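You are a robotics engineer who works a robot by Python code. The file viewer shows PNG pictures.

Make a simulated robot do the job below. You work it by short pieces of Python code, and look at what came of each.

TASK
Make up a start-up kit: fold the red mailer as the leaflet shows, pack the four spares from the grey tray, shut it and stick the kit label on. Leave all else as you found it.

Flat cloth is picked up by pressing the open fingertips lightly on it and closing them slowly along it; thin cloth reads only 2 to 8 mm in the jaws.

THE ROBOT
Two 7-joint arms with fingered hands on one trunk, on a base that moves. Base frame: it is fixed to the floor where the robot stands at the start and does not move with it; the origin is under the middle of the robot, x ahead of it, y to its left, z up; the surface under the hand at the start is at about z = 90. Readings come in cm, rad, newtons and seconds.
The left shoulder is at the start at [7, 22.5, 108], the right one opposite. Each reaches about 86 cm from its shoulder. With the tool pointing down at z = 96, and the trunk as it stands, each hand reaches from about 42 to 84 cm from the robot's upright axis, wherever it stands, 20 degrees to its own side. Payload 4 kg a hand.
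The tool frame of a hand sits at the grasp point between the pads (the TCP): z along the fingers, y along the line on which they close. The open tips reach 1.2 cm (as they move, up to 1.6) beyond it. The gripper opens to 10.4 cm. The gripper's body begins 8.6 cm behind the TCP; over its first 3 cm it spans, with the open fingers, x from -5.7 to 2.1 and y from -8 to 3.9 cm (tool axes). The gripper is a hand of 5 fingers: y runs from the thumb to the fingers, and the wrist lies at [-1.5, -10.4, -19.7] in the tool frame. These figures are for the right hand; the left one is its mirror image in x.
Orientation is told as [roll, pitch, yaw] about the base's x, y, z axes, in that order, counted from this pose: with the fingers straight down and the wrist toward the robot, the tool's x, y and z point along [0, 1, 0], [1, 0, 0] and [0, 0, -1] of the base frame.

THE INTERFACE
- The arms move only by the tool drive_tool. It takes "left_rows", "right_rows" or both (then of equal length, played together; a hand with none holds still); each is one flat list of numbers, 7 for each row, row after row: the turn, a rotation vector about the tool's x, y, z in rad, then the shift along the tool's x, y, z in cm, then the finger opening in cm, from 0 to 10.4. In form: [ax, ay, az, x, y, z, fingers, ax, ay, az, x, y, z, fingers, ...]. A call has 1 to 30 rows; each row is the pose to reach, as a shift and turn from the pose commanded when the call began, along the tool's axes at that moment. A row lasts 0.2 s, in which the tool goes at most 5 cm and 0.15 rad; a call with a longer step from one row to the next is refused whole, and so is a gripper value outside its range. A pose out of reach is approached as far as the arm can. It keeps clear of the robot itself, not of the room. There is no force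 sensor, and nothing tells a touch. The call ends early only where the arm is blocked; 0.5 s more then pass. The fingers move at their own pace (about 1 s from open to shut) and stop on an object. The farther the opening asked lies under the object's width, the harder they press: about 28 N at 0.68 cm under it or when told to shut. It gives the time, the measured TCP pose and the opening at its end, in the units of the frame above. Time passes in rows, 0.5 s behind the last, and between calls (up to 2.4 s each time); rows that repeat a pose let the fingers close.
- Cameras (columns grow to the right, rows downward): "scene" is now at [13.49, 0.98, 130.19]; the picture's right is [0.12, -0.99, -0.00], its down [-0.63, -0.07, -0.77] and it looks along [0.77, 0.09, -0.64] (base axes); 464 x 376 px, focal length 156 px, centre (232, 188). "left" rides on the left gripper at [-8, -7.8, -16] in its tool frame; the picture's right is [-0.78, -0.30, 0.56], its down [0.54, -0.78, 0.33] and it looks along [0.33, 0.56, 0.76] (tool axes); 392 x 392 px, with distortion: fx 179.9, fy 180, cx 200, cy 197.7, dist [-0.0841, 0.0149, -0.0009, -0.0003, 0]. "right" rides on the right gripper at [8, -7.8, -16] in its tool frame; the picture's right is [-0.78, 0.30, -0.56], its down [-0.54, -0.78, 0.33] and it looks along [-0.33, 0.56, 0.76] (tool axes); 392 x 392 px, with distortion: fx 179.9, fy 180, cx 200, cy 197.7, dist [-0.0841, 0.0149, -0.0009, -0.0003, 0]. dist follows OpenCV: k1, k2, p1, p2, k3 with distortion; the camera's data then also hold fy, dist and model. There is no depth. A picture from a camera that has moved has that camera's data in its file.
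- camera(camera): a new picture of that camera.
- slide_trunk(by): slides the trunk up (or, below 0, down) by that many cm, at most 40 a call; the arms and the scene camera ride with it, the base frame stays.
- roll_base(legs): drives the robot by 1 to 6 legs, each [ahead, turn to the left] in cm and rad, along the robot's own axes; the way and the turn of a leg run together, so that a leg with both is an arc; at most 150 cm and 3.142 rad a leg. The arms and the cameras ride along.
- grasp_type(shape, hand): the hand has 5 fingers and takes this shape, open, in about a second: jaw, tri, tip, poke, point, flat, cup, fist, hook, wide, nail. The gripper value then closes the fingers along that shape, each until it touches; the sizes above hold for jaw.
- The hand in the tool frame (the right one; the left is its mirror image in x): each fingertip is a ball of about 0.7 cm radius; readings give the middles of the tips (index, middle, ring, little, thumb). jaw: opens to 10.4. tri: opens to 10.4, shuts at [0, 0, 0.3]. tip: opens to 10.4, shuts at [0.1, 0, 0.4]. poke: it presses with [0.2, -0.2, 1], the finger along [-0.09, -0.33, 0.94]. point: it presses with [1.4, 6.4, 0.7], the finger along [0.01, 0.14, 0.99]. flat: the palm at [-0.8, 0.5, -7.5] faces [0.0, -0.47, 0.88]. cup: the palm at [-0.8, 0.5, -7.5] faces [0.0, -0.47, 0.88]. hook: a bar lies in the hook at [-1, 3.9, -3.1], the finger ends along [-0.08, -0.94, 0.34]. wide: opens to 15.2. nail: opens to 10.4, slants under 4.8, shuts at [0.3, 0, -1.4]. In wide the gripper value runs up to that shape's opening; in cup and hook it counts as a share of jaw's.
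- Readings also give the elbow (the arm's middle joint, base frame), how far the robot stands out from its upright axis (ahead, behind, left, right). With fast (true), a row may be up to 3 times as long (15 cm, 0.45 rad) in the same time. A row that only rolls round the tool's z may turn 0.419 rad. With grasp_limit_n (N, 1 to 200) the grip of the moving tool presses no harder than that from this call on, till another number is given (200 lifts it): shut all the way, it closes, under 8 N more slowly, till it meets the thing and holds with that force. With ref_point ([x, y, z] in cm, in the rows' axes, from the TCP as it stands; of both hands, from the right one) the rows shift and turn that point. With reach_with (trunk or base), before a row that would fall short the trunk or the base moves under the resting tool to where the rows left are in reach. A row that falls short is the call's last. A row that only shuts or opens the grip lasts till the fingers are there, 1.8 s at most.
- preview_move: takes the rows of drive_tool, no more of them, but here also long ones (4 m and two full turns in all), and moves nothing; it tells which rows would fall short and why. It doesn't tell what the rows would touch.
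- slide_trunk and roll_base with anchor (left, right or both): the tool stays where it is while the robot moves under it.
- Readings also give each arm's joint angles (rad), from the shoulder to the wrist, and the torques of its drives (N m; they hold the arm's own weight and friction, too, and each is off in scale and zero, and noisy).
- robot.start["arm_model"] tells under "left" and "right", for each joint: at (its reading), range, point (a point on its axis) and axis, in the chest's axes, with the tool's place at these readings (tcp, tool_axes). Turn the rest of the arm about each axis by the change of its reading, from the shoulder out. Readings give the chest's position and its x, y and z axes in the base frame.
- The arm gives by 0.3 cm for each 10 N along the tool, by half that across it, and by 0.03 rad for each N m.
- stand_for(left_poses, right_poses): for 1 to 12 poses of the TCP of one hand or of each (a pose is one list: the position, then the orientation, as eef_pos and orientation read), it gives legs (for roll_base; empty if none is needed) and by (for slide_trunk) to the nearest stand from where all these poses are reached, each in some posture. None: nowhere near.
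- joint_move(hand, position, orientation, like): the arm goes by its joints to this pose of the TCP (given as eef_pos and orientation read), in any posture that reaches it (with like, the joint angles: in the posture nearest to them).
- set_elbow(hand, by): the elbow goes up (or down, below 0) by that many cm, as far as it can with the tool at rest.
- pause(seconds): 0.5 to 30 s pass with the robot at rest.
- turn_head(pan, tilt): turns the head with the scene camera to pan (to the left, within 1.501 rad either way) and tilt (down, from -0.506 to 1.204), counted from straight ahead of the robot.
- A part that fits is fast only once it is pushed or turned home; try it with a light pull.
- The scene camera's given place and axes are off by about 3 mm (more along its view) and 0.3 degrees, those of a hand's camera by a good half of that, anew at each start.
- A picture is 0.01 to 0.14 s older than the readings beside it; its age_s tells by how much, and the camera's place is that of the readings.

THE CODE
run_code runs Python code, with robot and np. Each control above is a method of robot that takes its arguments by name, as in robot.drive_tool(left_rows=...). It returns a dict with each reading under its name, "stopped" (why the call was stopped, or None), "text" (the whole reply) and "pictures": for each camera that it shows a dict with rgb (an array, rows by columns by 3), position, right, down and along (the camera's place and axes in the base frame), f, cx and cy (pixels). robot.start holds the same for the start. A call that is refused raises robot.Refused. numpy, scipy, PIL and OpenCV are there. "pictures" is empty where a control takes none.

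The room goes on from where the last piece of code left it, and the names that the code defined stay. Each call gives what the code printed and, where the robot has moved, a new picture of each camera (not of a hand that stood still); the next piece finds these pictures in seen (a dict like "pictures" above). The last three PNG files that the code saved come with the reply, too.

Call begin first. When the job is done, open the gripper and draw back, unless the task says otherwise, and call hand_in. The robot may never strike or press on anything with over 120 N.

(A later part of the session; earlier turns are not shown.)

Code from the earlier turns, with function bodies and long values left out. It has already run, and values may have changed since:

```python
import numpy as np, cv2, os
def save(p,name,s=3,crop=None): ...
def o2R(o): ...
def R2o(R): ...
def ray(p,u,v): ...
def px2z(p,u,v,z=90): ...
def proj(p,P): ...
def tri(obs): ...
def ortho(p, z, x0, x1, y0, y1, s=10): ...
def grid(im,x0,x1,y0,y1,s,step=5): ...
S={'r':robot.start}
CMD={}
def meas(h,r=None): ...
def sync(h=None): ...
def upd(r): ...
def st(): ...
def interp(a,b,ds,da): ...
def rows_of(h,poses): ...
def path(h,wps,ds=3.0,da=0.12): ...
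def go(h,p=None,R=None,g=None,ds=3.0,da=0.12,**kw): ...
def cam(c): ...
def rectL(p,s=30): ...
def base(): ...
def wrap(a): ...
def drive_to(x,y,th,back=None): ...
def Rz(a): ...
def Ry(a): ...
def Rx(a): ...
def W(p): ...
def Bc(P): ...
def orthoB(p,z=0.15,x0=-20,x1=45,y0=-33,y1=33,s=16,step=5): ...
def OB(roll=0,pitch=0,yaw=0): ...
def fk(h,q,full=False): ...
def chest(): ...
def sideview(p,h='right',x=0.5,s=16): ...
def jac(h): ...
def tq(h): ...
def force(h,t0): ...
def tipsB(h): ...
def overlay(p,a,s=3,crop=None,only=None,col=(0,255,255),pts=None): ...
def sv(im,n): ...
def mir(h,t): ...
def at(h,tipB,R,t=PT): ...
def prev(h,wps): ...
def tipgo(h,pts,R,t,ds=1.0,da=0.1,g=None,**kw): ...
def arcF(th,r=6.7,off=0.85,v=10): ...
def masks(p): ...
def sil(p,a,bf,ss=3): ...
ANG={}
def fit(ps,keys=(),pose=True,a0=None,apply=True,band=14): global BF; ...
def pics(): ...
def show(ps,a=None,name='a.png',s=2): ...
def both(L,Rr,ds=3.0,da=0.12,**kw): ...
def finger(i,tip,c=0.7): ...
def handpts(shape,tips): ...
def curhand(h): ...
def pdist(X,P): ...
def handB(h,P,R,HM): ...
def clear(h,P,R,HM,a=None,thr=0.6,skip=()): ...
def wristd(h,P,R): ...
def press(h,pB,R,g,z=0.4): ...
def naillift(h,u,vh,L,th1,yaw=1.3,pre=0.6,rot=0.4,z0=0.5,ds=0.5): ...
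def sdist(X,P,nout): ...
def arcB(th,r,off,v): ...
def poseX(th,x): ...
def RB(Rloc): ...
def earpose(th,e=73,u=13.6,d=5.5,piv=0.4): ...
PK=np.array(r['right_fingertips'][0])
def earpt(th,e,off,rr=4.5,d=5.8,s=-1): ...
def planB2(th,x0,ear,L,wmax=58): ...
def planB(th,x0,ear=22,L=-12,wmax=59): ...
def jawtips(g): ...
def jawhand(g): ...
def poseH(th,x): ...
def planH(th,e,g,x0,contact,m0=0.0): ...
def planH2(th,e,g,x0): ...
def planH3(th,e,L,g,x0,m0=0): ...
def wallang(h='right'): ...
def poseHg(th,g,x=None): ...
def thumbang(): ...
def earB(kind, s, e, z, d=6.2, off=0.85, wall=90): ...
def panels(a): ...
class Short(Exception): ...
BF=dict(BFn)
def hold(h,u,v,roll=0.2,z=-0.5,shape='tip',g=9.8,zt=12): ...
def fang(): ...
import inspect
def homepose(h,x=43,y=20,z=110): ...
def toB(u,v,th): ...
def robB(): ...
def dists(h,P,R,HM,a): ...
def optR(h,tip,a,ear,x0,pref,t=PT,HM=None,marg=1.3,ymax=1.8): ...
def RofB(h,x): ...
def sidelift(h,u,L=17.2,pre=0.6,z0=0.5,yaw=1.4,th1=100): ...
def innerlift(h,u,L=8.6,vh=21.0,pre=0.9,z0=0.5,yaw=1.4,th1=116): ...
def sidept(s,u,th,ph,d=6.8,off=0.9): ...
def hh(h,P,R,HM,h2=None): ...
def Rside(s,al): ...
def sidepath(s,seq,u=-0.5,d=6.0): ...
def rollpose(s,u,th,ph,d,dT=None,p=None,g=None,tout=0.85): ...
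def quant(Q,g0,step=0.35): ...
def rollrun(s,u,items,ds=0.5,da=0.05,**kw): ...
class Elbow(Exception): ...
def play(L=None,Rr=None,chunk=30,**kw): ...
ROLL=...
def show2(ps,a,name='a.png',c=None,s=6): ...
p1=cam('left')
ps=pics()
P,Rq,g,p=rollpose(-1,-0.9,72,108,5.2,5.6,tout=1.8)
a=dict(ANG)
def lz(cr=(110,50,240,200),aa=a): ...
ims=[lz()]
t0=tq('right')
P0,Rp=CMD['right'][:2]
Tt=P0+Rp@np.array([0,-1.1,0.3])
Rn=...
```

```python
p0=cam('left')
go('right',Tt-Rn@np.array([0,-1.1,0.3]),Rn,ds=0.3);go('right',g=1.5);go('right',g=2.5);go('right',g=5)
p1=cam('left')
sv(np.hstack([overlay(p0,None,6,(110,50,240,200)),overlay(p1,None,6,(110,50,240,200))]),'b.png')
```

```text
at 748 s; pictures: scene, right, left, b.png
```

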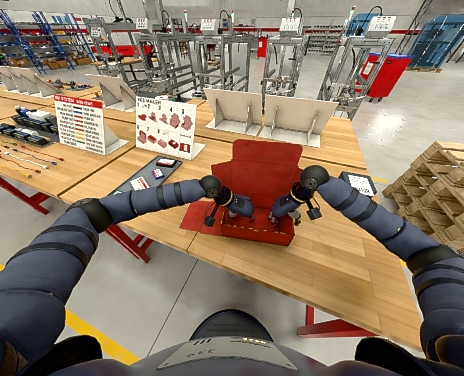

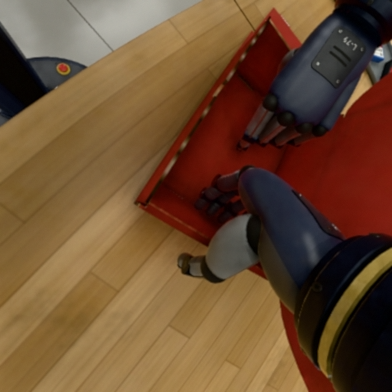

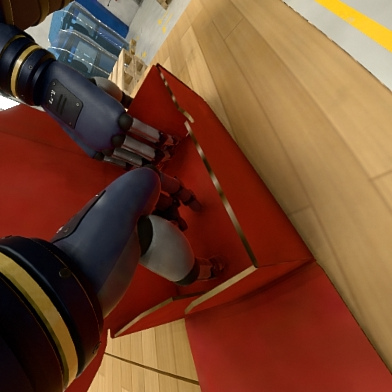

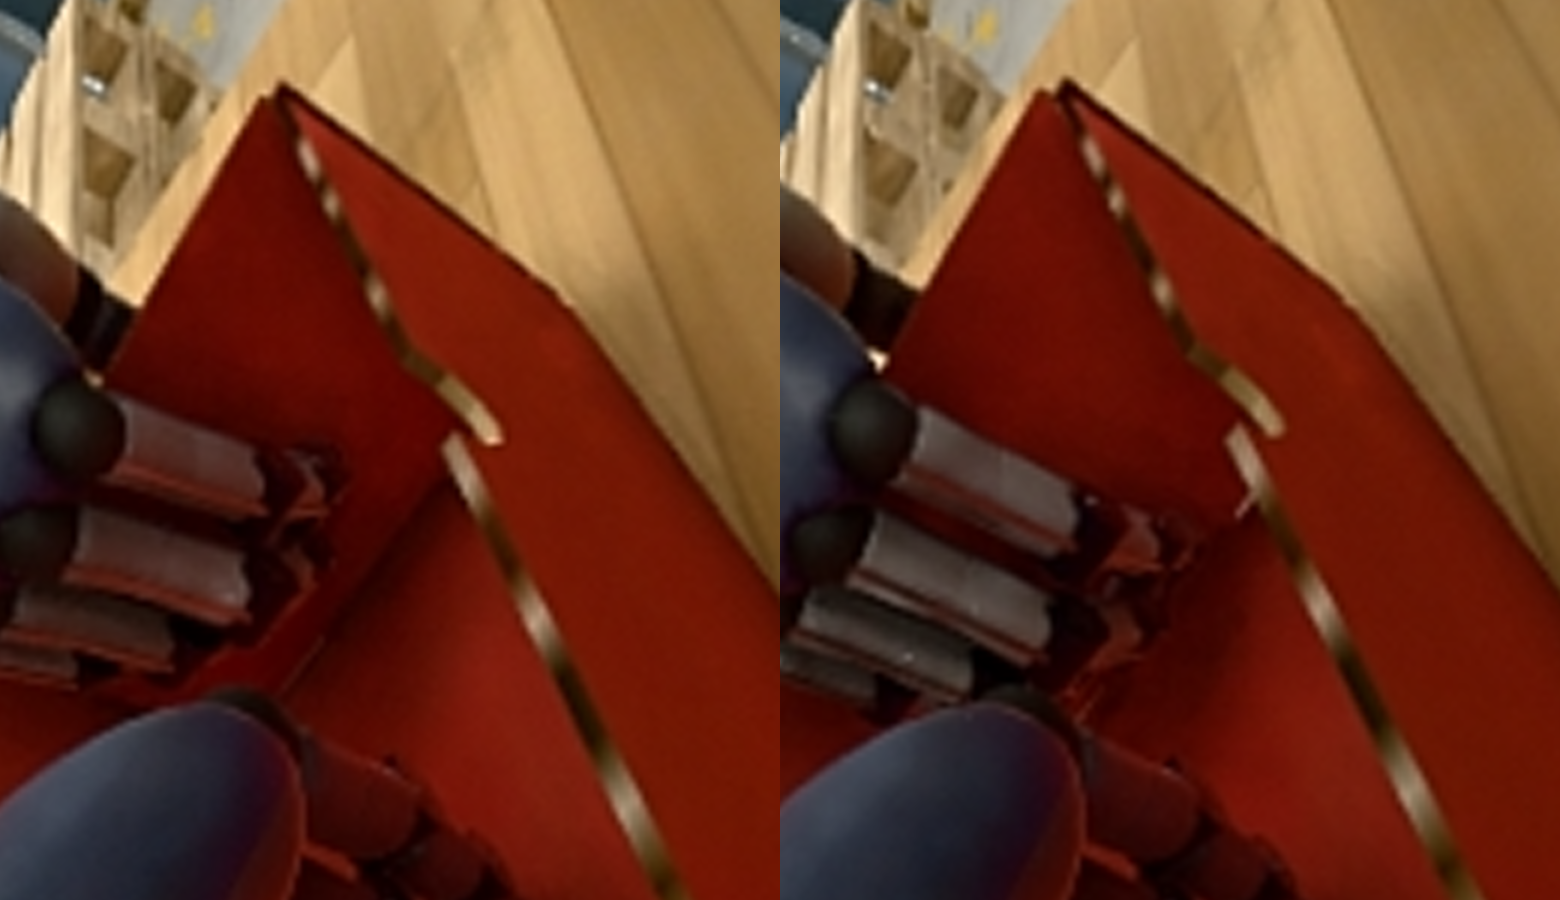

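```python
P,Rq,g,p=rollpose(-1,0.3,90,160,4.9,4.1);go('right',P,Rq,ds=0.5,da=0.06,grasp_limit_n=30)
rollrun(-1,0.3,ROLL[13:])
play(None,[[CMD['right'][0],CMD['right'][1],0.0]]*3,grasp_limit_n=200)
print('w',S['r']['right_width'],np.round(tipsB('right')[[0,1,2,4]],2).tolist())
go('left',W([-0.5,5.2,3.2]),ds=1.5);go('left',W([-1.5,5.2,14]))
upd(robot.grasp_type(shape='poke',hand='left'));sync('left')
print(S['r']['left_fingertips'],PK)
HK=curhand('left');ANG['Sr'],ANG['Ir']=90,180
for yw in (-0.2,-0.5,-0.8):
  for pt in (-0.35,-0.15):
    Rl=OB(0,pt,yw);P=at('left',[-5.3,-12.0,9.8],Rl,PK)
    print(yw,pt,wristd('left',P,Rl),clear('left',P,Rl,HK,thr=1),hh('left',P,Rl,HK))
ps=pics();show2(ps,ANG,c=[0,-8,8])
```

```text
w 1.04 [[-0.51, -11.54, 3.96], [1.06, -11.38, 3.94], [2.74, -11.37, 4.18], [0.05, -13.28, 4.19]]
[[-0.2, 0.31, 0.38], [0.86, -0.32, -4.14], [2.5, -0.71, -4.96], [3.81, -0.88, -5.57], [-1.28, 0.09, -3.73]] [0.16 0.01 0.39]
-0.2 -0.35 40.4 Sr/idxD:0.5 Ir/idxD:0.6 other midP/palm:0.3
-0.2 -0.15 42.4 Sr/idxD:0.5 Ir/idxD:0.5 other midP/palm:-0.5
-0.5 -0.35 38.4 Sr/idxD:0.5 Ir/idxD:0.6 other ringP/palm:0.2
-0.5 -0.15 41.0 Sr/idxD:0.5 Ir/idxD:0.6 other ringP/palm:-0.6
-0.8 -0.35 38.4 Sr/idxD:0.5 Ir/idxD:0.6 other ringP/palm:-0.2
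-0.8 -0.15 41.2 Sr/idxD:0.5 Ir/idxD:0.6 other ringP/palm:-0.8
at 757 s; pictures: scene, right, left, a.png
```

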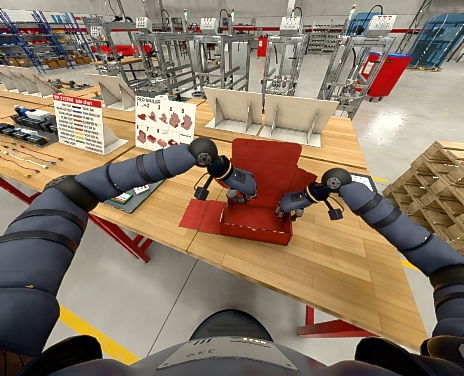

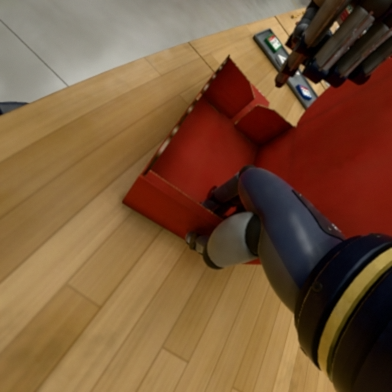

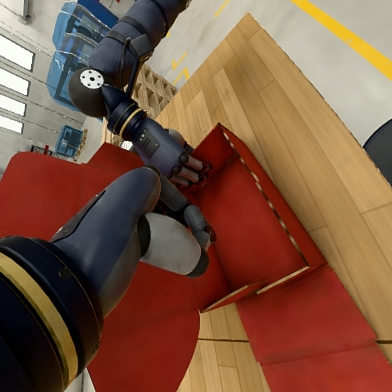

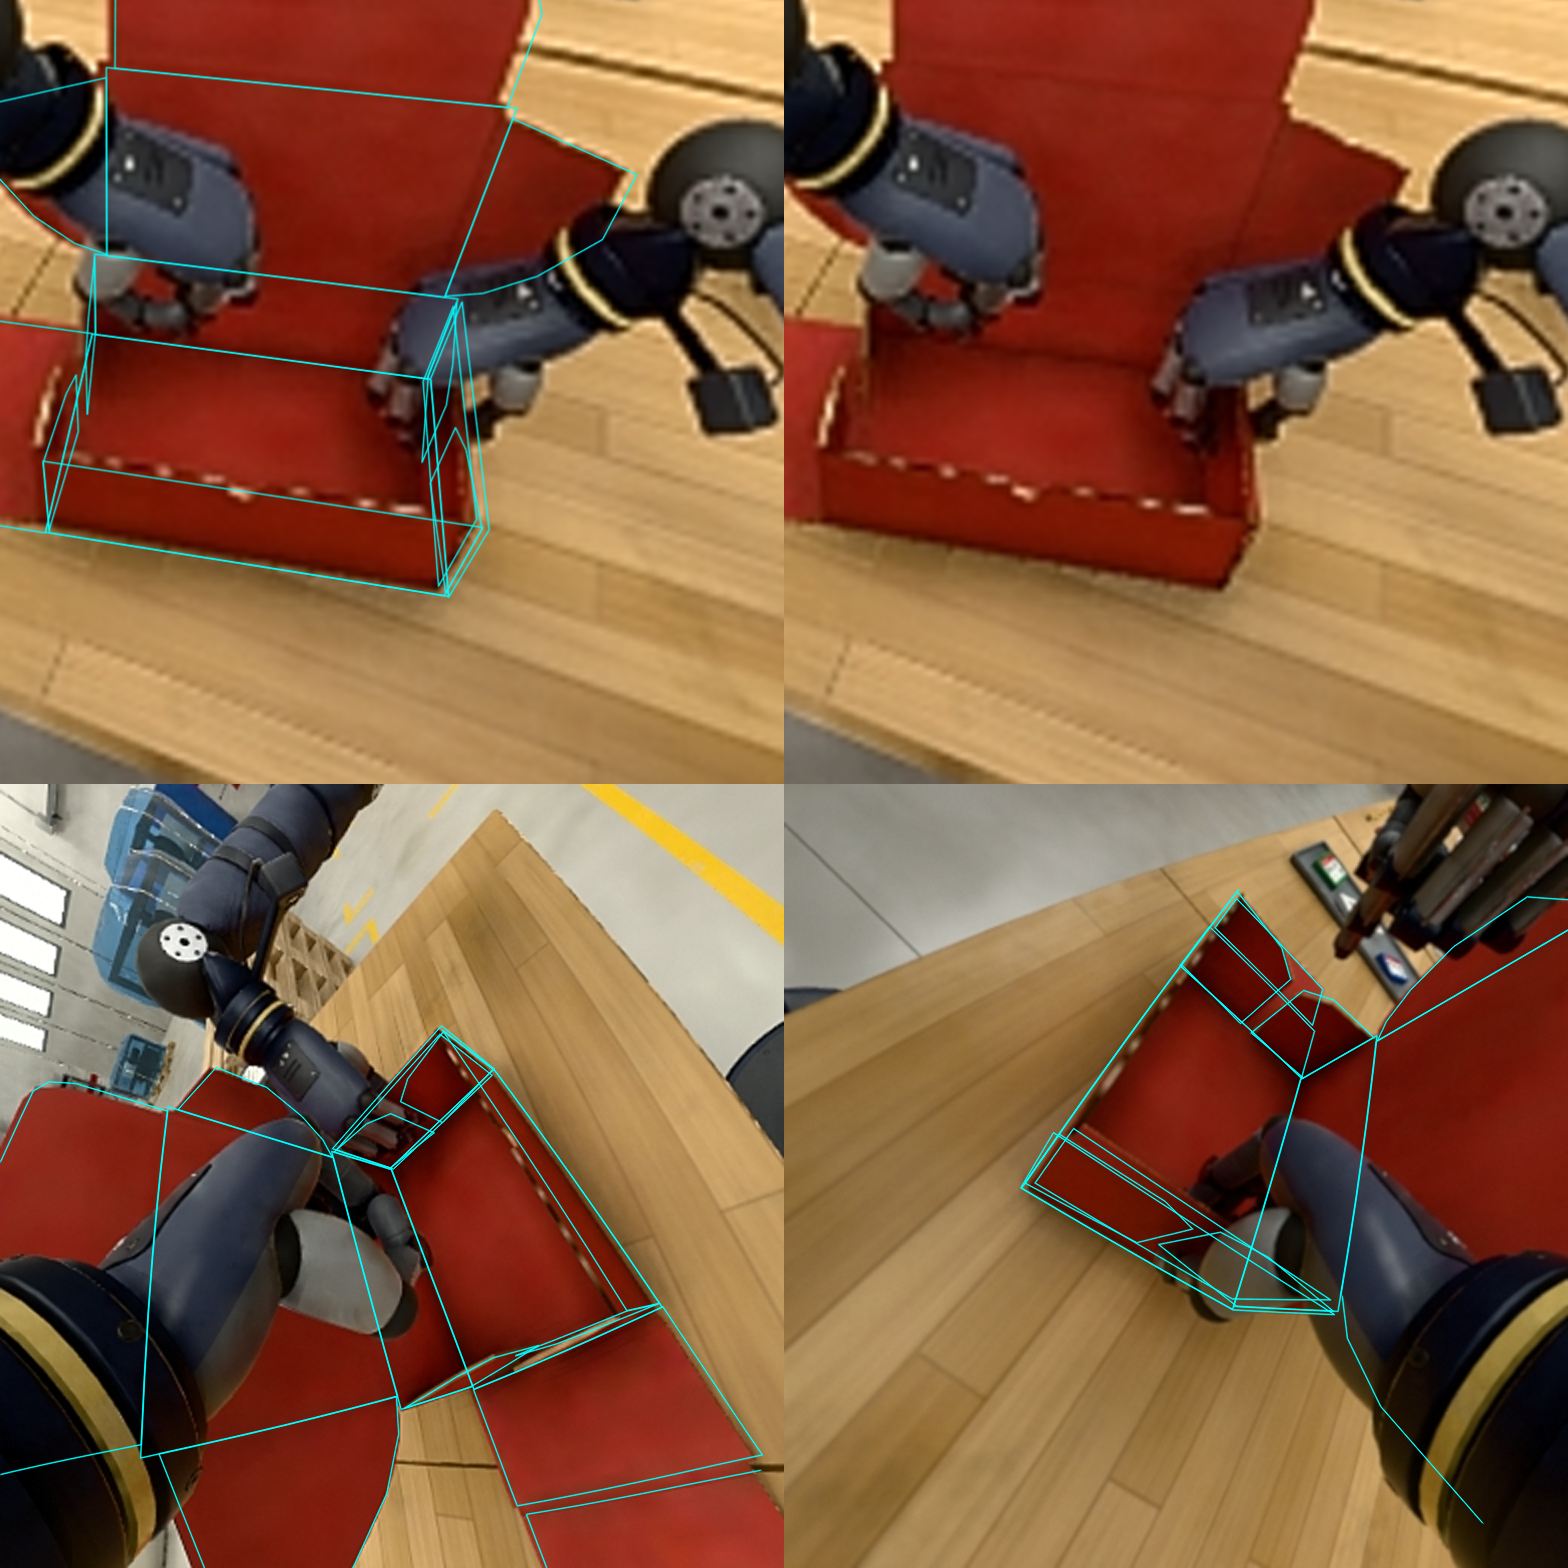

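```python
pr=ps[2]
Rl=OB(0,-0.1,-1.57)
P=at('left',[1.8,-0.5,3.0],Rl,PK);print(clear('left',P,Rl,HK,thr=1.5),hh('left',P,Rl,HK))
go('left',at('left',[1.5,1,12],Rl,PK),Rl);go('left',P,ds=1.5)
pl=cam('left');uv=proj(pl,W([[-4,-11.8,0.3],[4,-11.8,0.3]]));print(uv)
sv(np.hstack([overlay(pr,None,8,(115,150,225,260)),overlay(pl,None,8,(140,90,250,200))]),'a.png')
```

```text
L/wrist:0.4 Wl/wrist:0.4 L/palm:0.6 L/litP:0.8 T/wrist:0.9 B/litP:1.1 B/litM:1.2 other midP/midP:2.3
[[227.08289003 152.51929897]
 [186.49653986 182.88696158]]
at 760 s; pictures: scene, left, a.png
```

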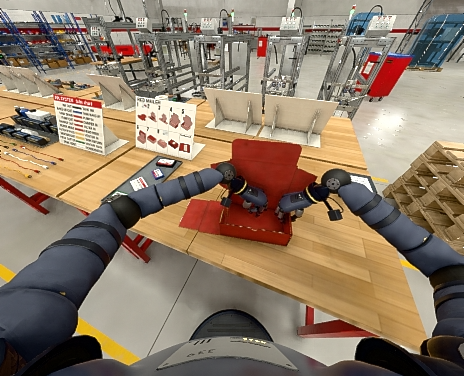

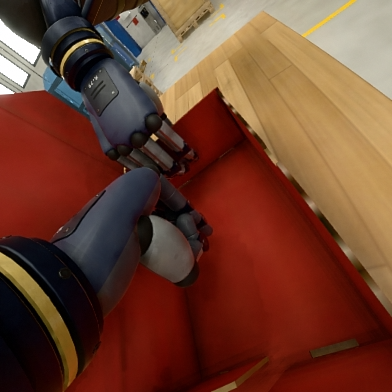

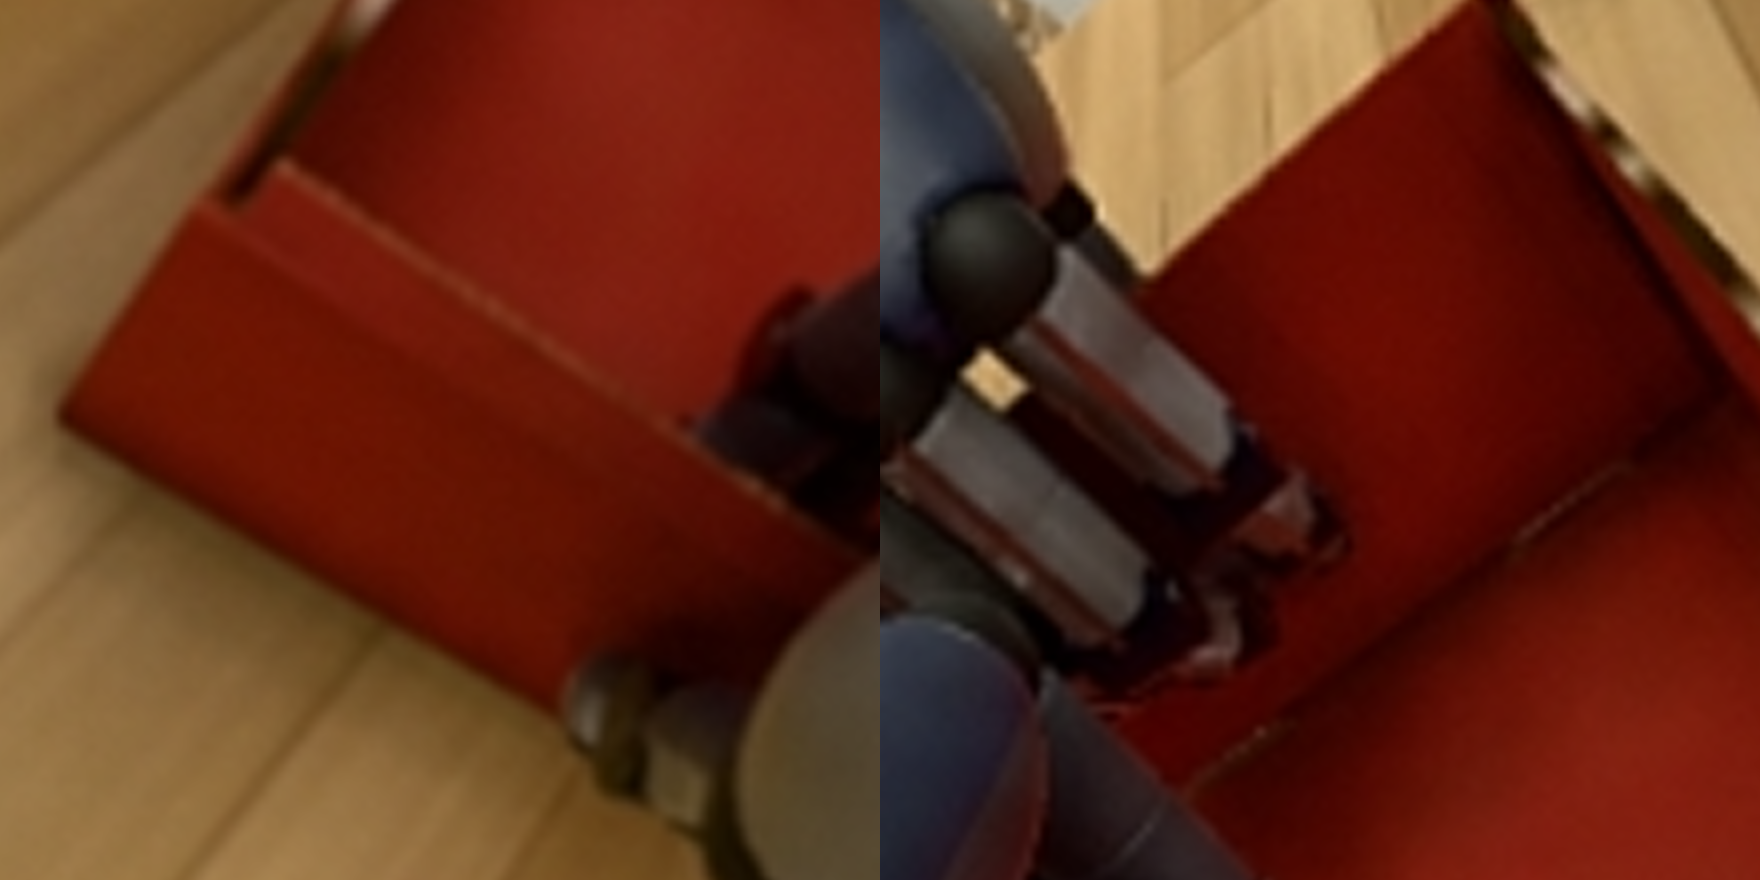

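```python
go('left',at('left',[0,1,13],Rl,PK),ds=2)
res=[]
for yw in (0,-0.3,-0.6,-0.9,-1.2):
  for pt in (-0.6,-0.45,-0.3):
   for ro in (0,-0.3,0.3):
    Rl=RB(Rz(yw))@OB(ro,pt,0);P=at('left',[-6.2,-11.8,9.6],Rl,PK)
    res.append((float(hh('left',P,Rl,HK).split(':')[1]),yw,pt,ro,wristd('left',P,Rl),np.round(Rl@mir('left',[-0.09,-0.33,0.94]),2).tolist(),clear('left',P,Rl,HK,thr=1)))
for r in sorted(res,key=lambda r:-r[5][2]*-1)[:45]:
    if r[0]>1.2: print(r)
```

```text
(1.8, 0, -0.45, 0, 41.7, [0.11, 0.09, -0.99], 'Sr/idxD:0.4 Ir/idxD:0.4 EFr/idxD:0.9')
(1.6, -0.3, -0.45, 0, 38.2, [0.13, 0.05, -0.99], 'Sr/idxD:0.4 Ir/idxD:0.4 EFr/idxD:0.9')
(1.3, -0.6, -0.45, 0, 36.5, [0.14, 0.01, -0.99], 'Sr/idxD:0.4 Ir/idxD:0.4 EFr/idxD:0.9')
(1.5, 0, -0.45, -0.3, 37.7, [0.1, -0.19, -0.98], 'Ir/idxD:0.4 Sr/idxD:0.5 EFr/idxD:0.9')
(2.5, 0, -0.6, 0, 41.7, [0.26, 0.09, -0.96], 'Ir/idxD:0.4 Sr/idxD:0.5 EFr/idxD:0.9')
(2.2, -0.3, -0.6, 0, 37.7, [0.27, 0.01, -0.96], 'Ir/idxD:0.4 Sr/idxD:0.5 EFr/idxD:0.9')
(1.8, -0.6, -0.6, 0, 35.8, [0.26, -0.08, -0.96], 'Sr/idxD:0.4 Ir/idxD:0.4 EFr/idxD:0.9')
(2.2, 0, -0.6, -0.3, 37.8, [0.25, -0.2, -0.95], 'Ir/idxD:0.4 Sr/idxD:0.5 EFr/idxD:0.9')
(1.6, -0.3, -0.6, -0.3, 35.7, [0.18, -0.26, -0.95], 'Ir/idxD:0.4 Sr/idxD:0.5 EFr/idxD:0.9')
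(1.9, 0, -0.45, 0.3, 47.0, [0.09, 0.36, -0.93], 'Sr/idxD:0.4 Ir/idxD:0.4 EFr/idxD:0.8')
(2.0, -0.3, -0.45, 0.3, 42.1, [0.19, 0.32, -0.93], 'Sr/idxD:0.4 Ir/idxD:0.4 EFr/idxD:0.8')
(1.3, -0.3, -0.3, 0.3, 43.1, [0.06, 0.36, -0.93], 'Ir/idxD:0.3 Sr/idxD:0.4 EFr/idxD:0.8')
(2.1, -0.6, -0.45, 0.3, 38.3, [0.28, 0.25, -0.93], 'Sr/idxD:0.4 Ir/idxD:0.4 EFr/idxD:0.8')
(1.5, -0.6, -0.3, 0.3, 39.7, [0.16, 0.33, -0.93], 'Sr/idxD:0.3 Ir/idxD:0.3 EFr/idxD:0.8')
(2.0, -0.9, -0.45, 0.3, 36.4, [0.34, 0.16, -0.93], 'Sr/idxD:0.4 Ir/idxD:0.4 EFr/idxD:0.8')
(1.5, -0.9, -0.3, 0.3, 37.9, [0.25, 0.27, -0.93], 'Sr/idxD:0.3 Ir/idxD:0.4 EFr/idxD:0.8')
(1.9, -1.2, -0.45, 0.3, 36.9, [0.37, 0.05, -0.93], 'Sr/idxD:0.4 Ir/idxD:0.4 EFr/idxD:0.8')
(1.4, -1.2, -0.3, 0.3, 38.0, [0.32, 0.18, -0.93], 'Sr/idxD:0.3 Ir/idxD:0.4 EFr/idxD:0.8')
(2.2, 0, -0.6, 0.3, 47.0, [0.22, 0.36, -0.91], 'Ir/idxD:0.4 Sr/idxD:0.5 EFr/idxD:0.9')
(2.6, -0.3, -0.6, 0.3, 41.7, [0.32, 0.28, -0.91], 'Ir/idxD:0.4 Sr/idxD:0.5 EFr/idxD:0.9')
(2.8, -0.6, -0.6, 0.3, 37.7, [0.39, 0.17, -0.91], 'Sr/idxD:0.4 Ir/idxD:0.4 EFr/idxD:0.9')
(2.5, -0.9, -0.6, 0.3, 35.8, [0.42, 0.05, -0.91], 'Sr/idxD:0.4 Ir/idxD:0.4 EFr/idxD:0.9')
(2.2, -1.2, -0.6, 0.3, 36.4, [0.42, -0.08, -0.91], 'Sr/idxD:0.4 Ir/idxD:0.4 EFr/idxD:0.9')
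at 762 s; pictures: scene, left
```

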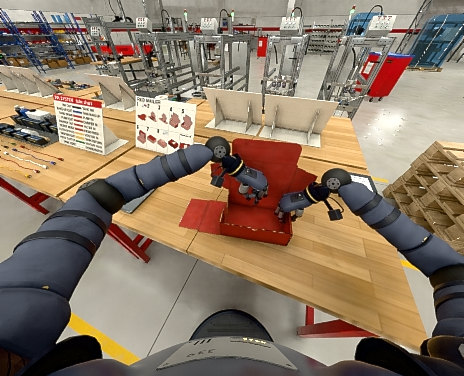

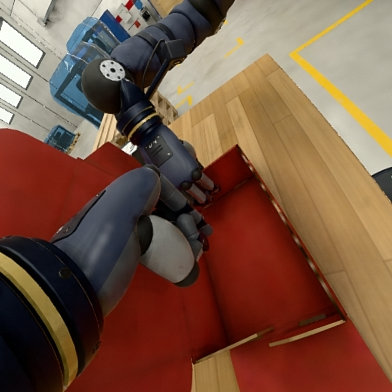

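```python
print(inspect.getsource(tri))
X=tri([pr,pl],[(150.0,169.6),(214.3,89.8)]) if True else None
print(X)
```

```text
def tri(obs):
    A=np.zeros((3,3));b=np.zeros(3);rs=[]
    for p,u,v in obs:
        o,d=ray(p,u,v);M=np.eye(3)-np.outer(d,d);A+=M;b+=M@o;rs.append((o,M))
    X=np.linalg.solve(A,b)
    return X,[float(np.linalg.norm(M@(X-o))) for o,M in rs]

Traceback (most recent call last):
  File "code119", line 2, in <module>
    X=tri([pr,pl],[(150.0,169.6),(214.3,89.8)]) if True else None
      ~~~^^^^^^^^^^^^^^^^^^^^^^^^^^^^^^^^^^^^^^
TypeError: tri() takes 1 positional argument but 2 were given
at 762 s; pictures: none, as the robot has not moved
```

```python
X,e=tri([(pr,150.0,169.6),(pl,214.3,89.8)]);XB=Bc(X);print(np.round(XB,2),e)
Rl=RB(Rz(-0.3))@OB(0,-0.5,0)
tipgo('left',[[-7,-2,15]],Rl,PK,ds=2)
tipgo('left',[[-6.2,XB[1]-0.15,13],[-6.2,XB[1]-0.15,10.8]],Rl,PK,ds=1.5)
print(np.round(tipsB('left')[0],2),S['r']['left_elbow'],hh('left',*meas('left'),HK))
ps=pics();show2(ps,None,c=[0,-8,8])
```

```text
[ -7.33 -11.48   8.98] [0.025313594392711778, 0.02531359439271545]
[ -6.22 -11.68  10.9 ] [43.47, 44.06, 105.73] other midP/palm:2.1
at 767 s; pictures: scene, left, a.png
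```

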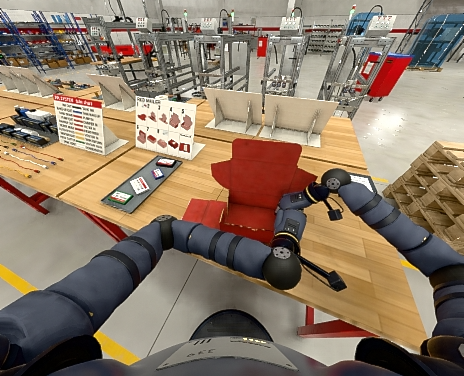

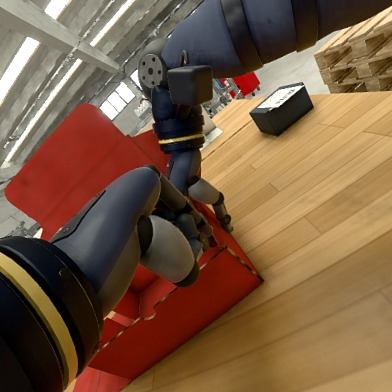

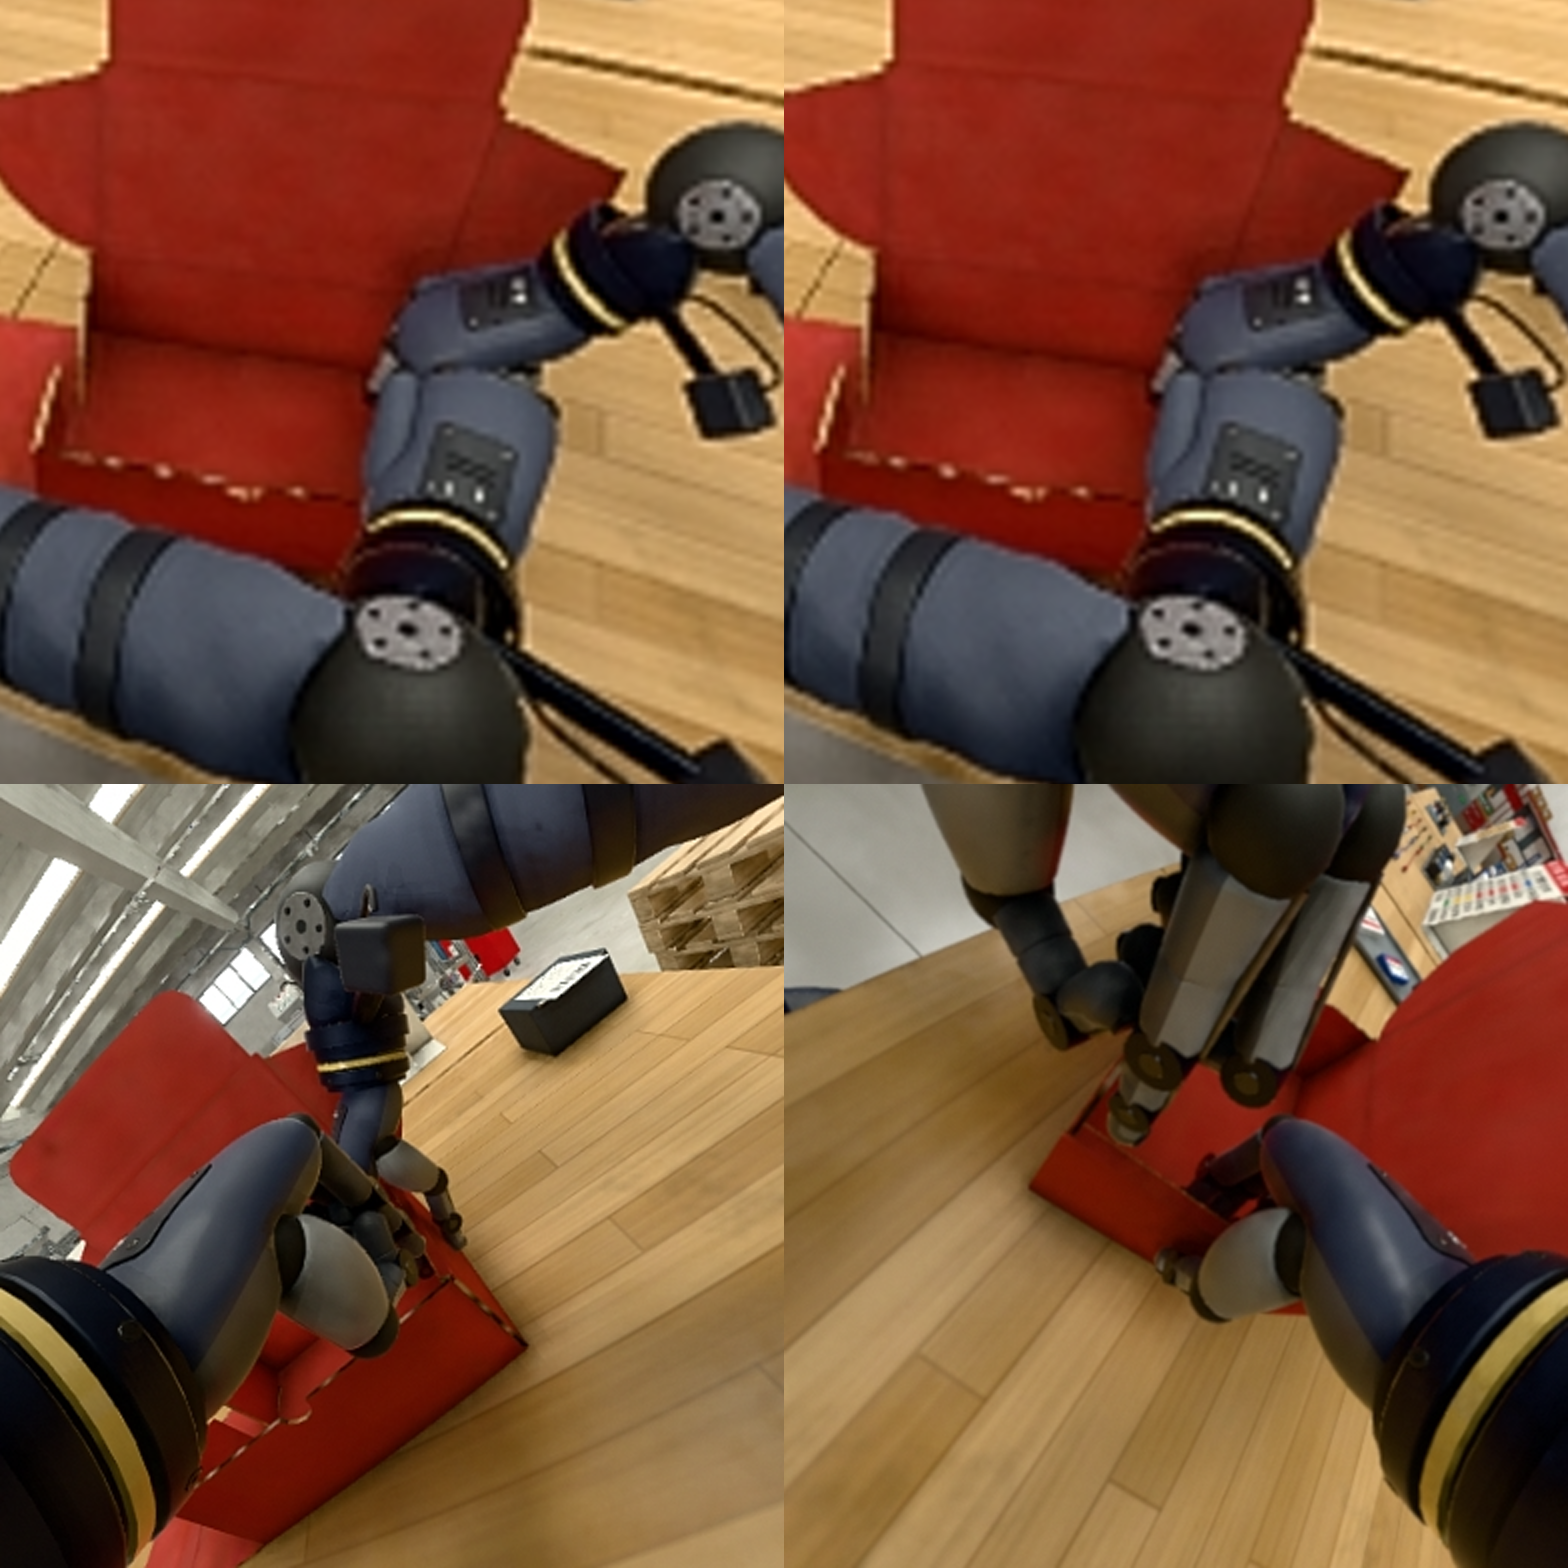

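```python
t0=tq('left');ims=[]
for z in (9.8,9.2,8.6,8.0):
    tipgo('left',[[-6.2,XB[1]-0.2,z]],Rl,PK,ds=0.4)
    print(z,np.round(tipsB('left')[0],2),np.round(force('left',t0),1),'w',S['r']['right_width'],np.round(tipsB('right')[[0,4]],2).tolist())
    ims.append(overlay(cam('right'),None,8,(115,150,215,240)))
sv(np.vstack([np.hstack(ims[:2]),np.hstack(ims[2:4])]),'a.png')
```

```text
9.8 [ -6.38 -11.69   9.86] [ 0.2 -0.6  1.9] w 1.06 [[-0.45, -11.05, 3.75], [0.13, -12.9, 4.19]]
9.2 [ -6.4  -11.79   9.4 ] [ 1.2 -2.5  4.8] w 1.06 [[-0.45, -11.04, 3.75], [0.13, -12.9, 4.19]]
left err [-0.23  0.06  0.59] 0.009
8.6 [ -6.3  -11.67   9.33] [-1.4  0.6 14.2] w 1.06 [[-0.46, -11.04, 3.75], [0.12, -12.9, 4.19]]
left err [-0.3  -0.05  1.33] 0.019
8.0 [ -6.29 -11.84   9.44] [-1.7  3.2 23.6] w 1.06 [[-0.32, -11.14, 3.8], [0.26, -12.99, 4.24]]
at 770 s; pictures: scene, left, a.png
```

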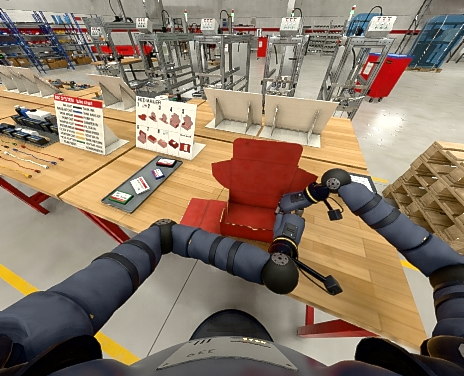

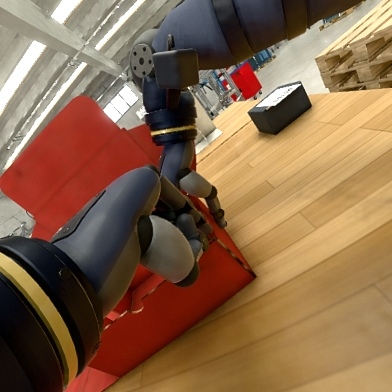

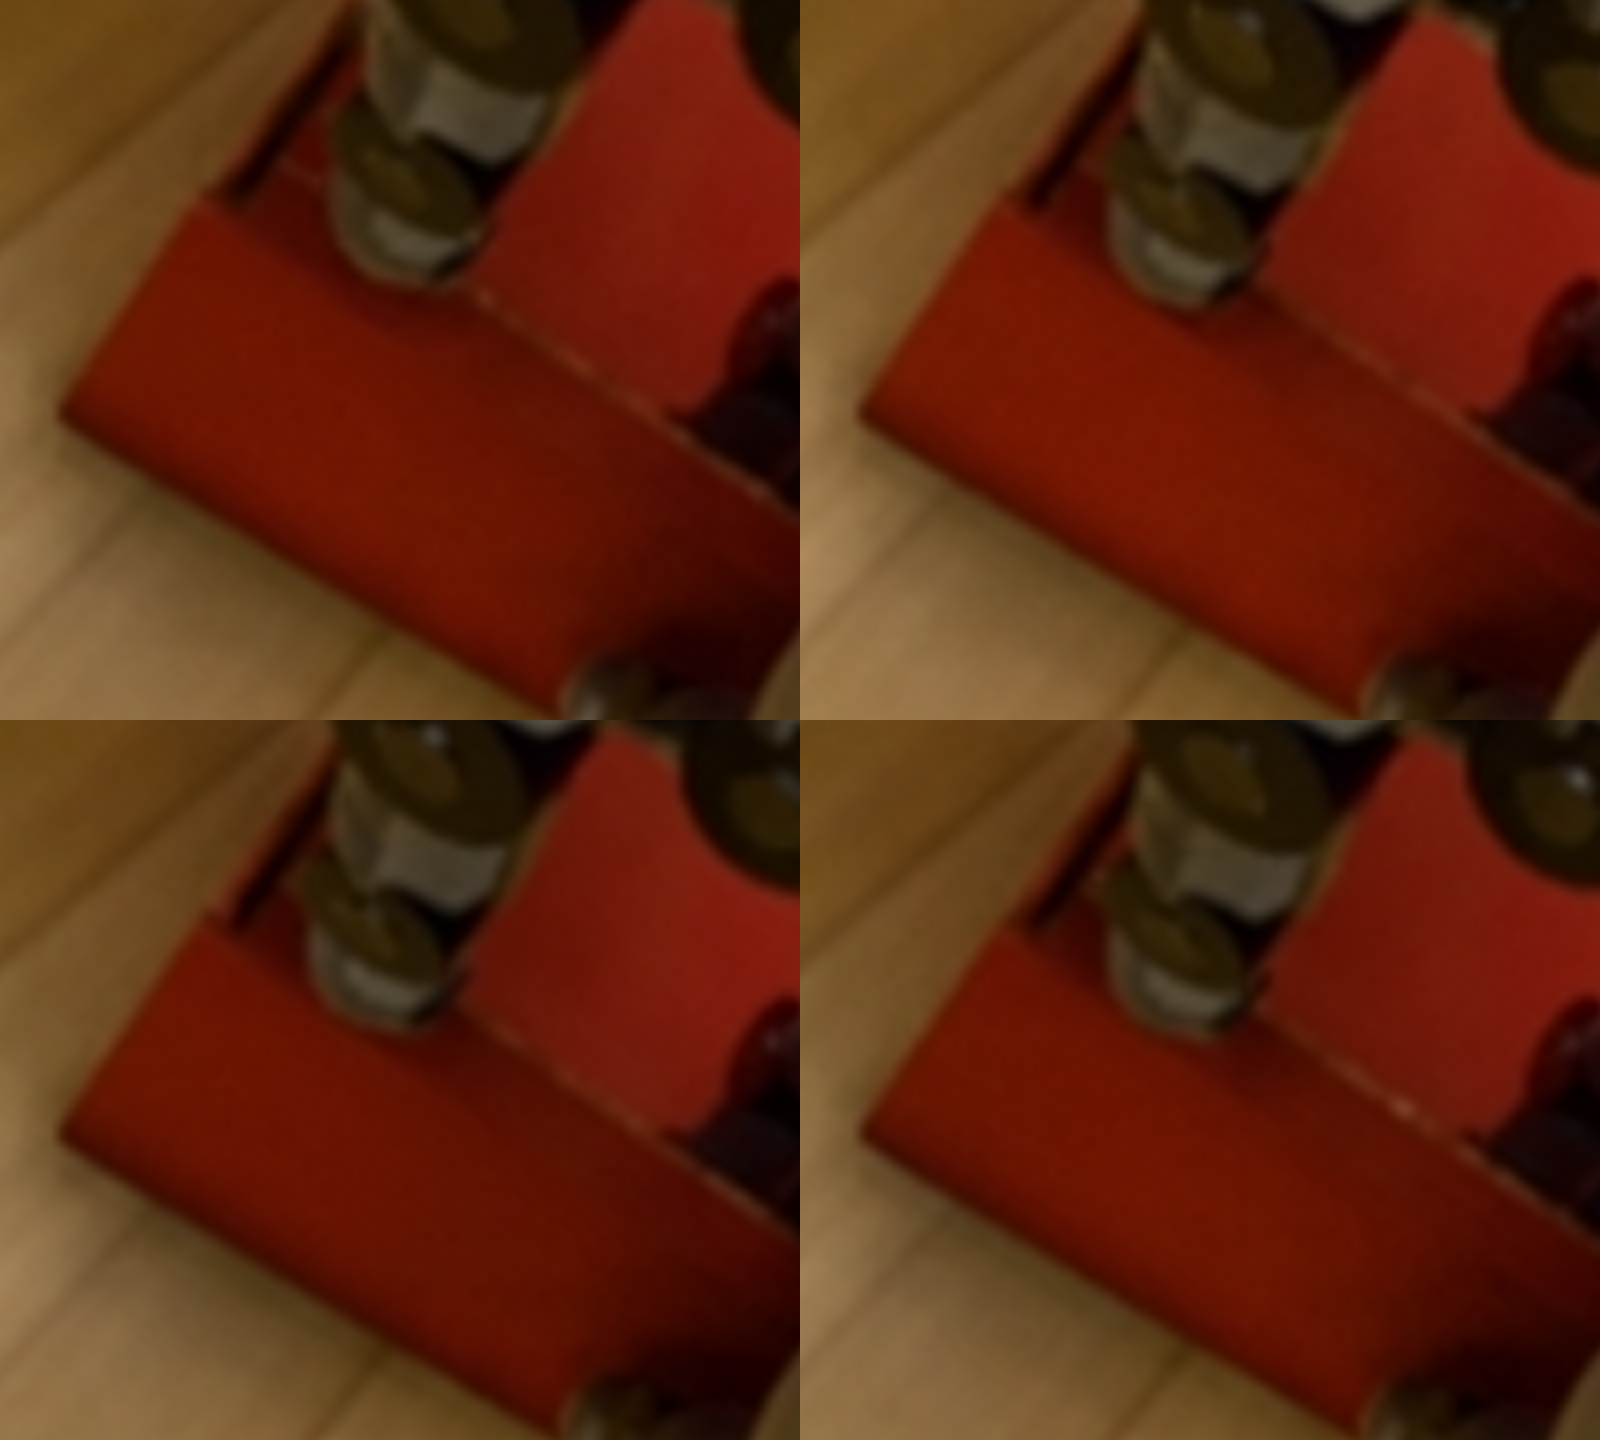

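```python
go('right',g=2.0);go('right',g=4.5)
p1=pics()
sv(np.hstack([overlay(p1[2],None,5,(100,130,260,290)),overlay(p1[1],None,5,(140,160,300,320))]),'a.png')
```

```text
at 773 s; pictures: scene, right, a.png
```

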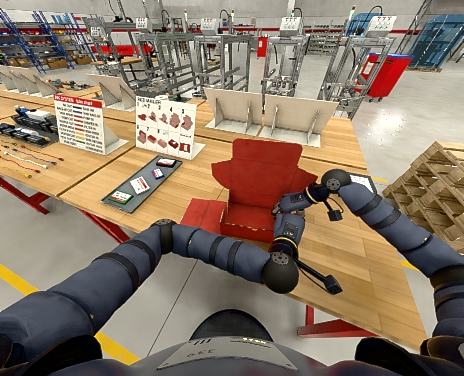

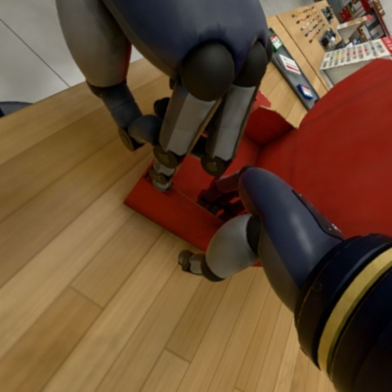

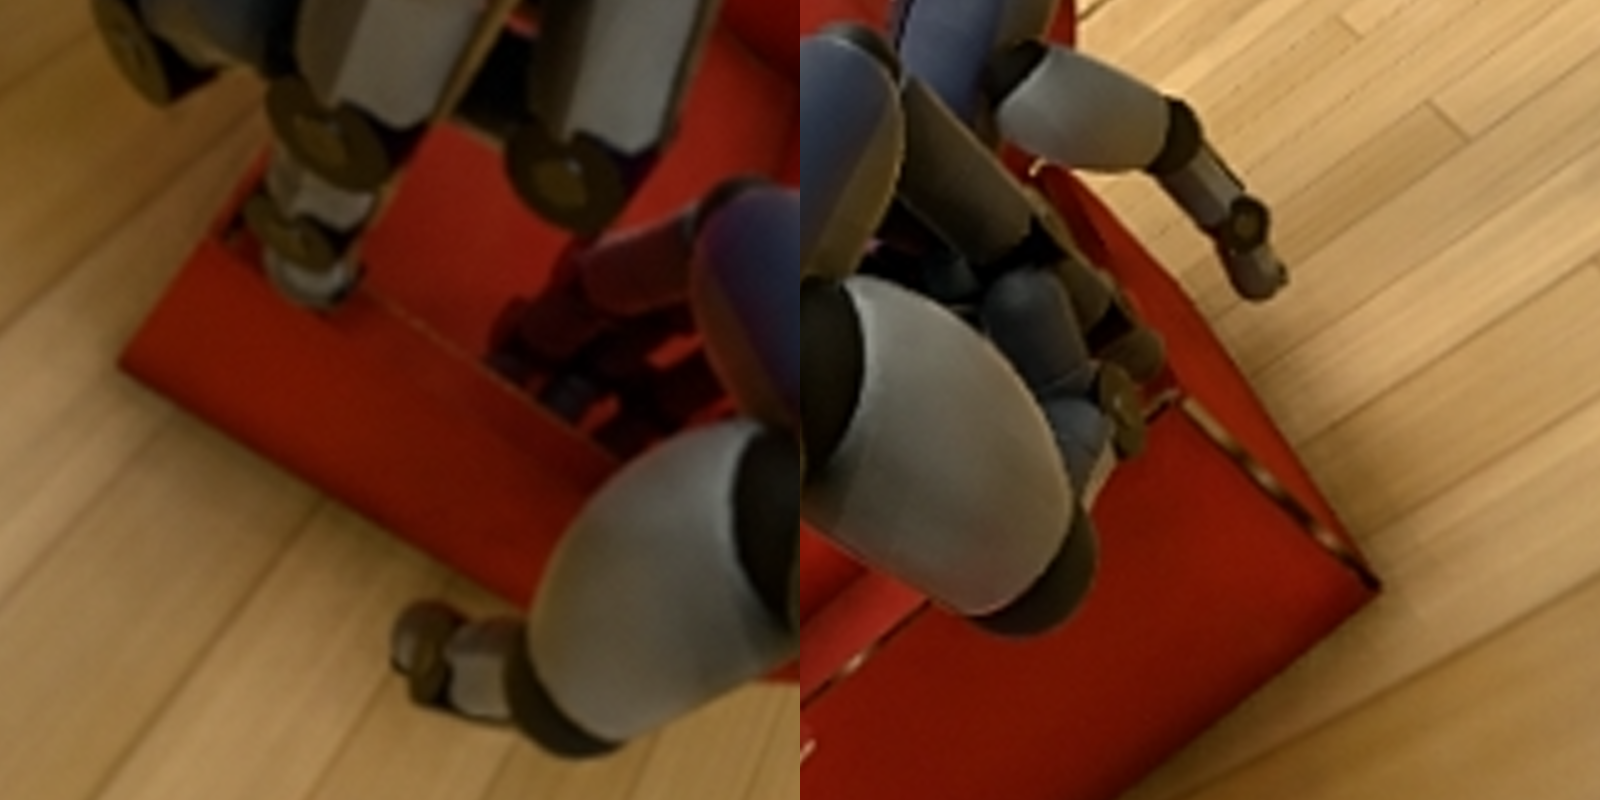

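```python
tipgo('left',[[-6.2,-11.7,11],[-7,-11,14]],Rl,PK,ds=1.2)
Rv=OB(0,-0.1,-1.5)
tipgo('left',[[-5,0,15],[-0.5,2,9]],[OB(0,-0.3,-1.0),Rv],PK,ds=2)
ps=pics();show2(ps,None,c=[0,-8,8])
uv=proj(ps[1],W([[0,-11.8,3]]))[0].astype(int)
sv(overlay(ps[1],None,8,(uv[0]-55,uv[1]-55,uv[0]+55,uv[1]+55)),'b.png')
```

```text
at 778 s; pictures: scene, left, a.png, b.png
```

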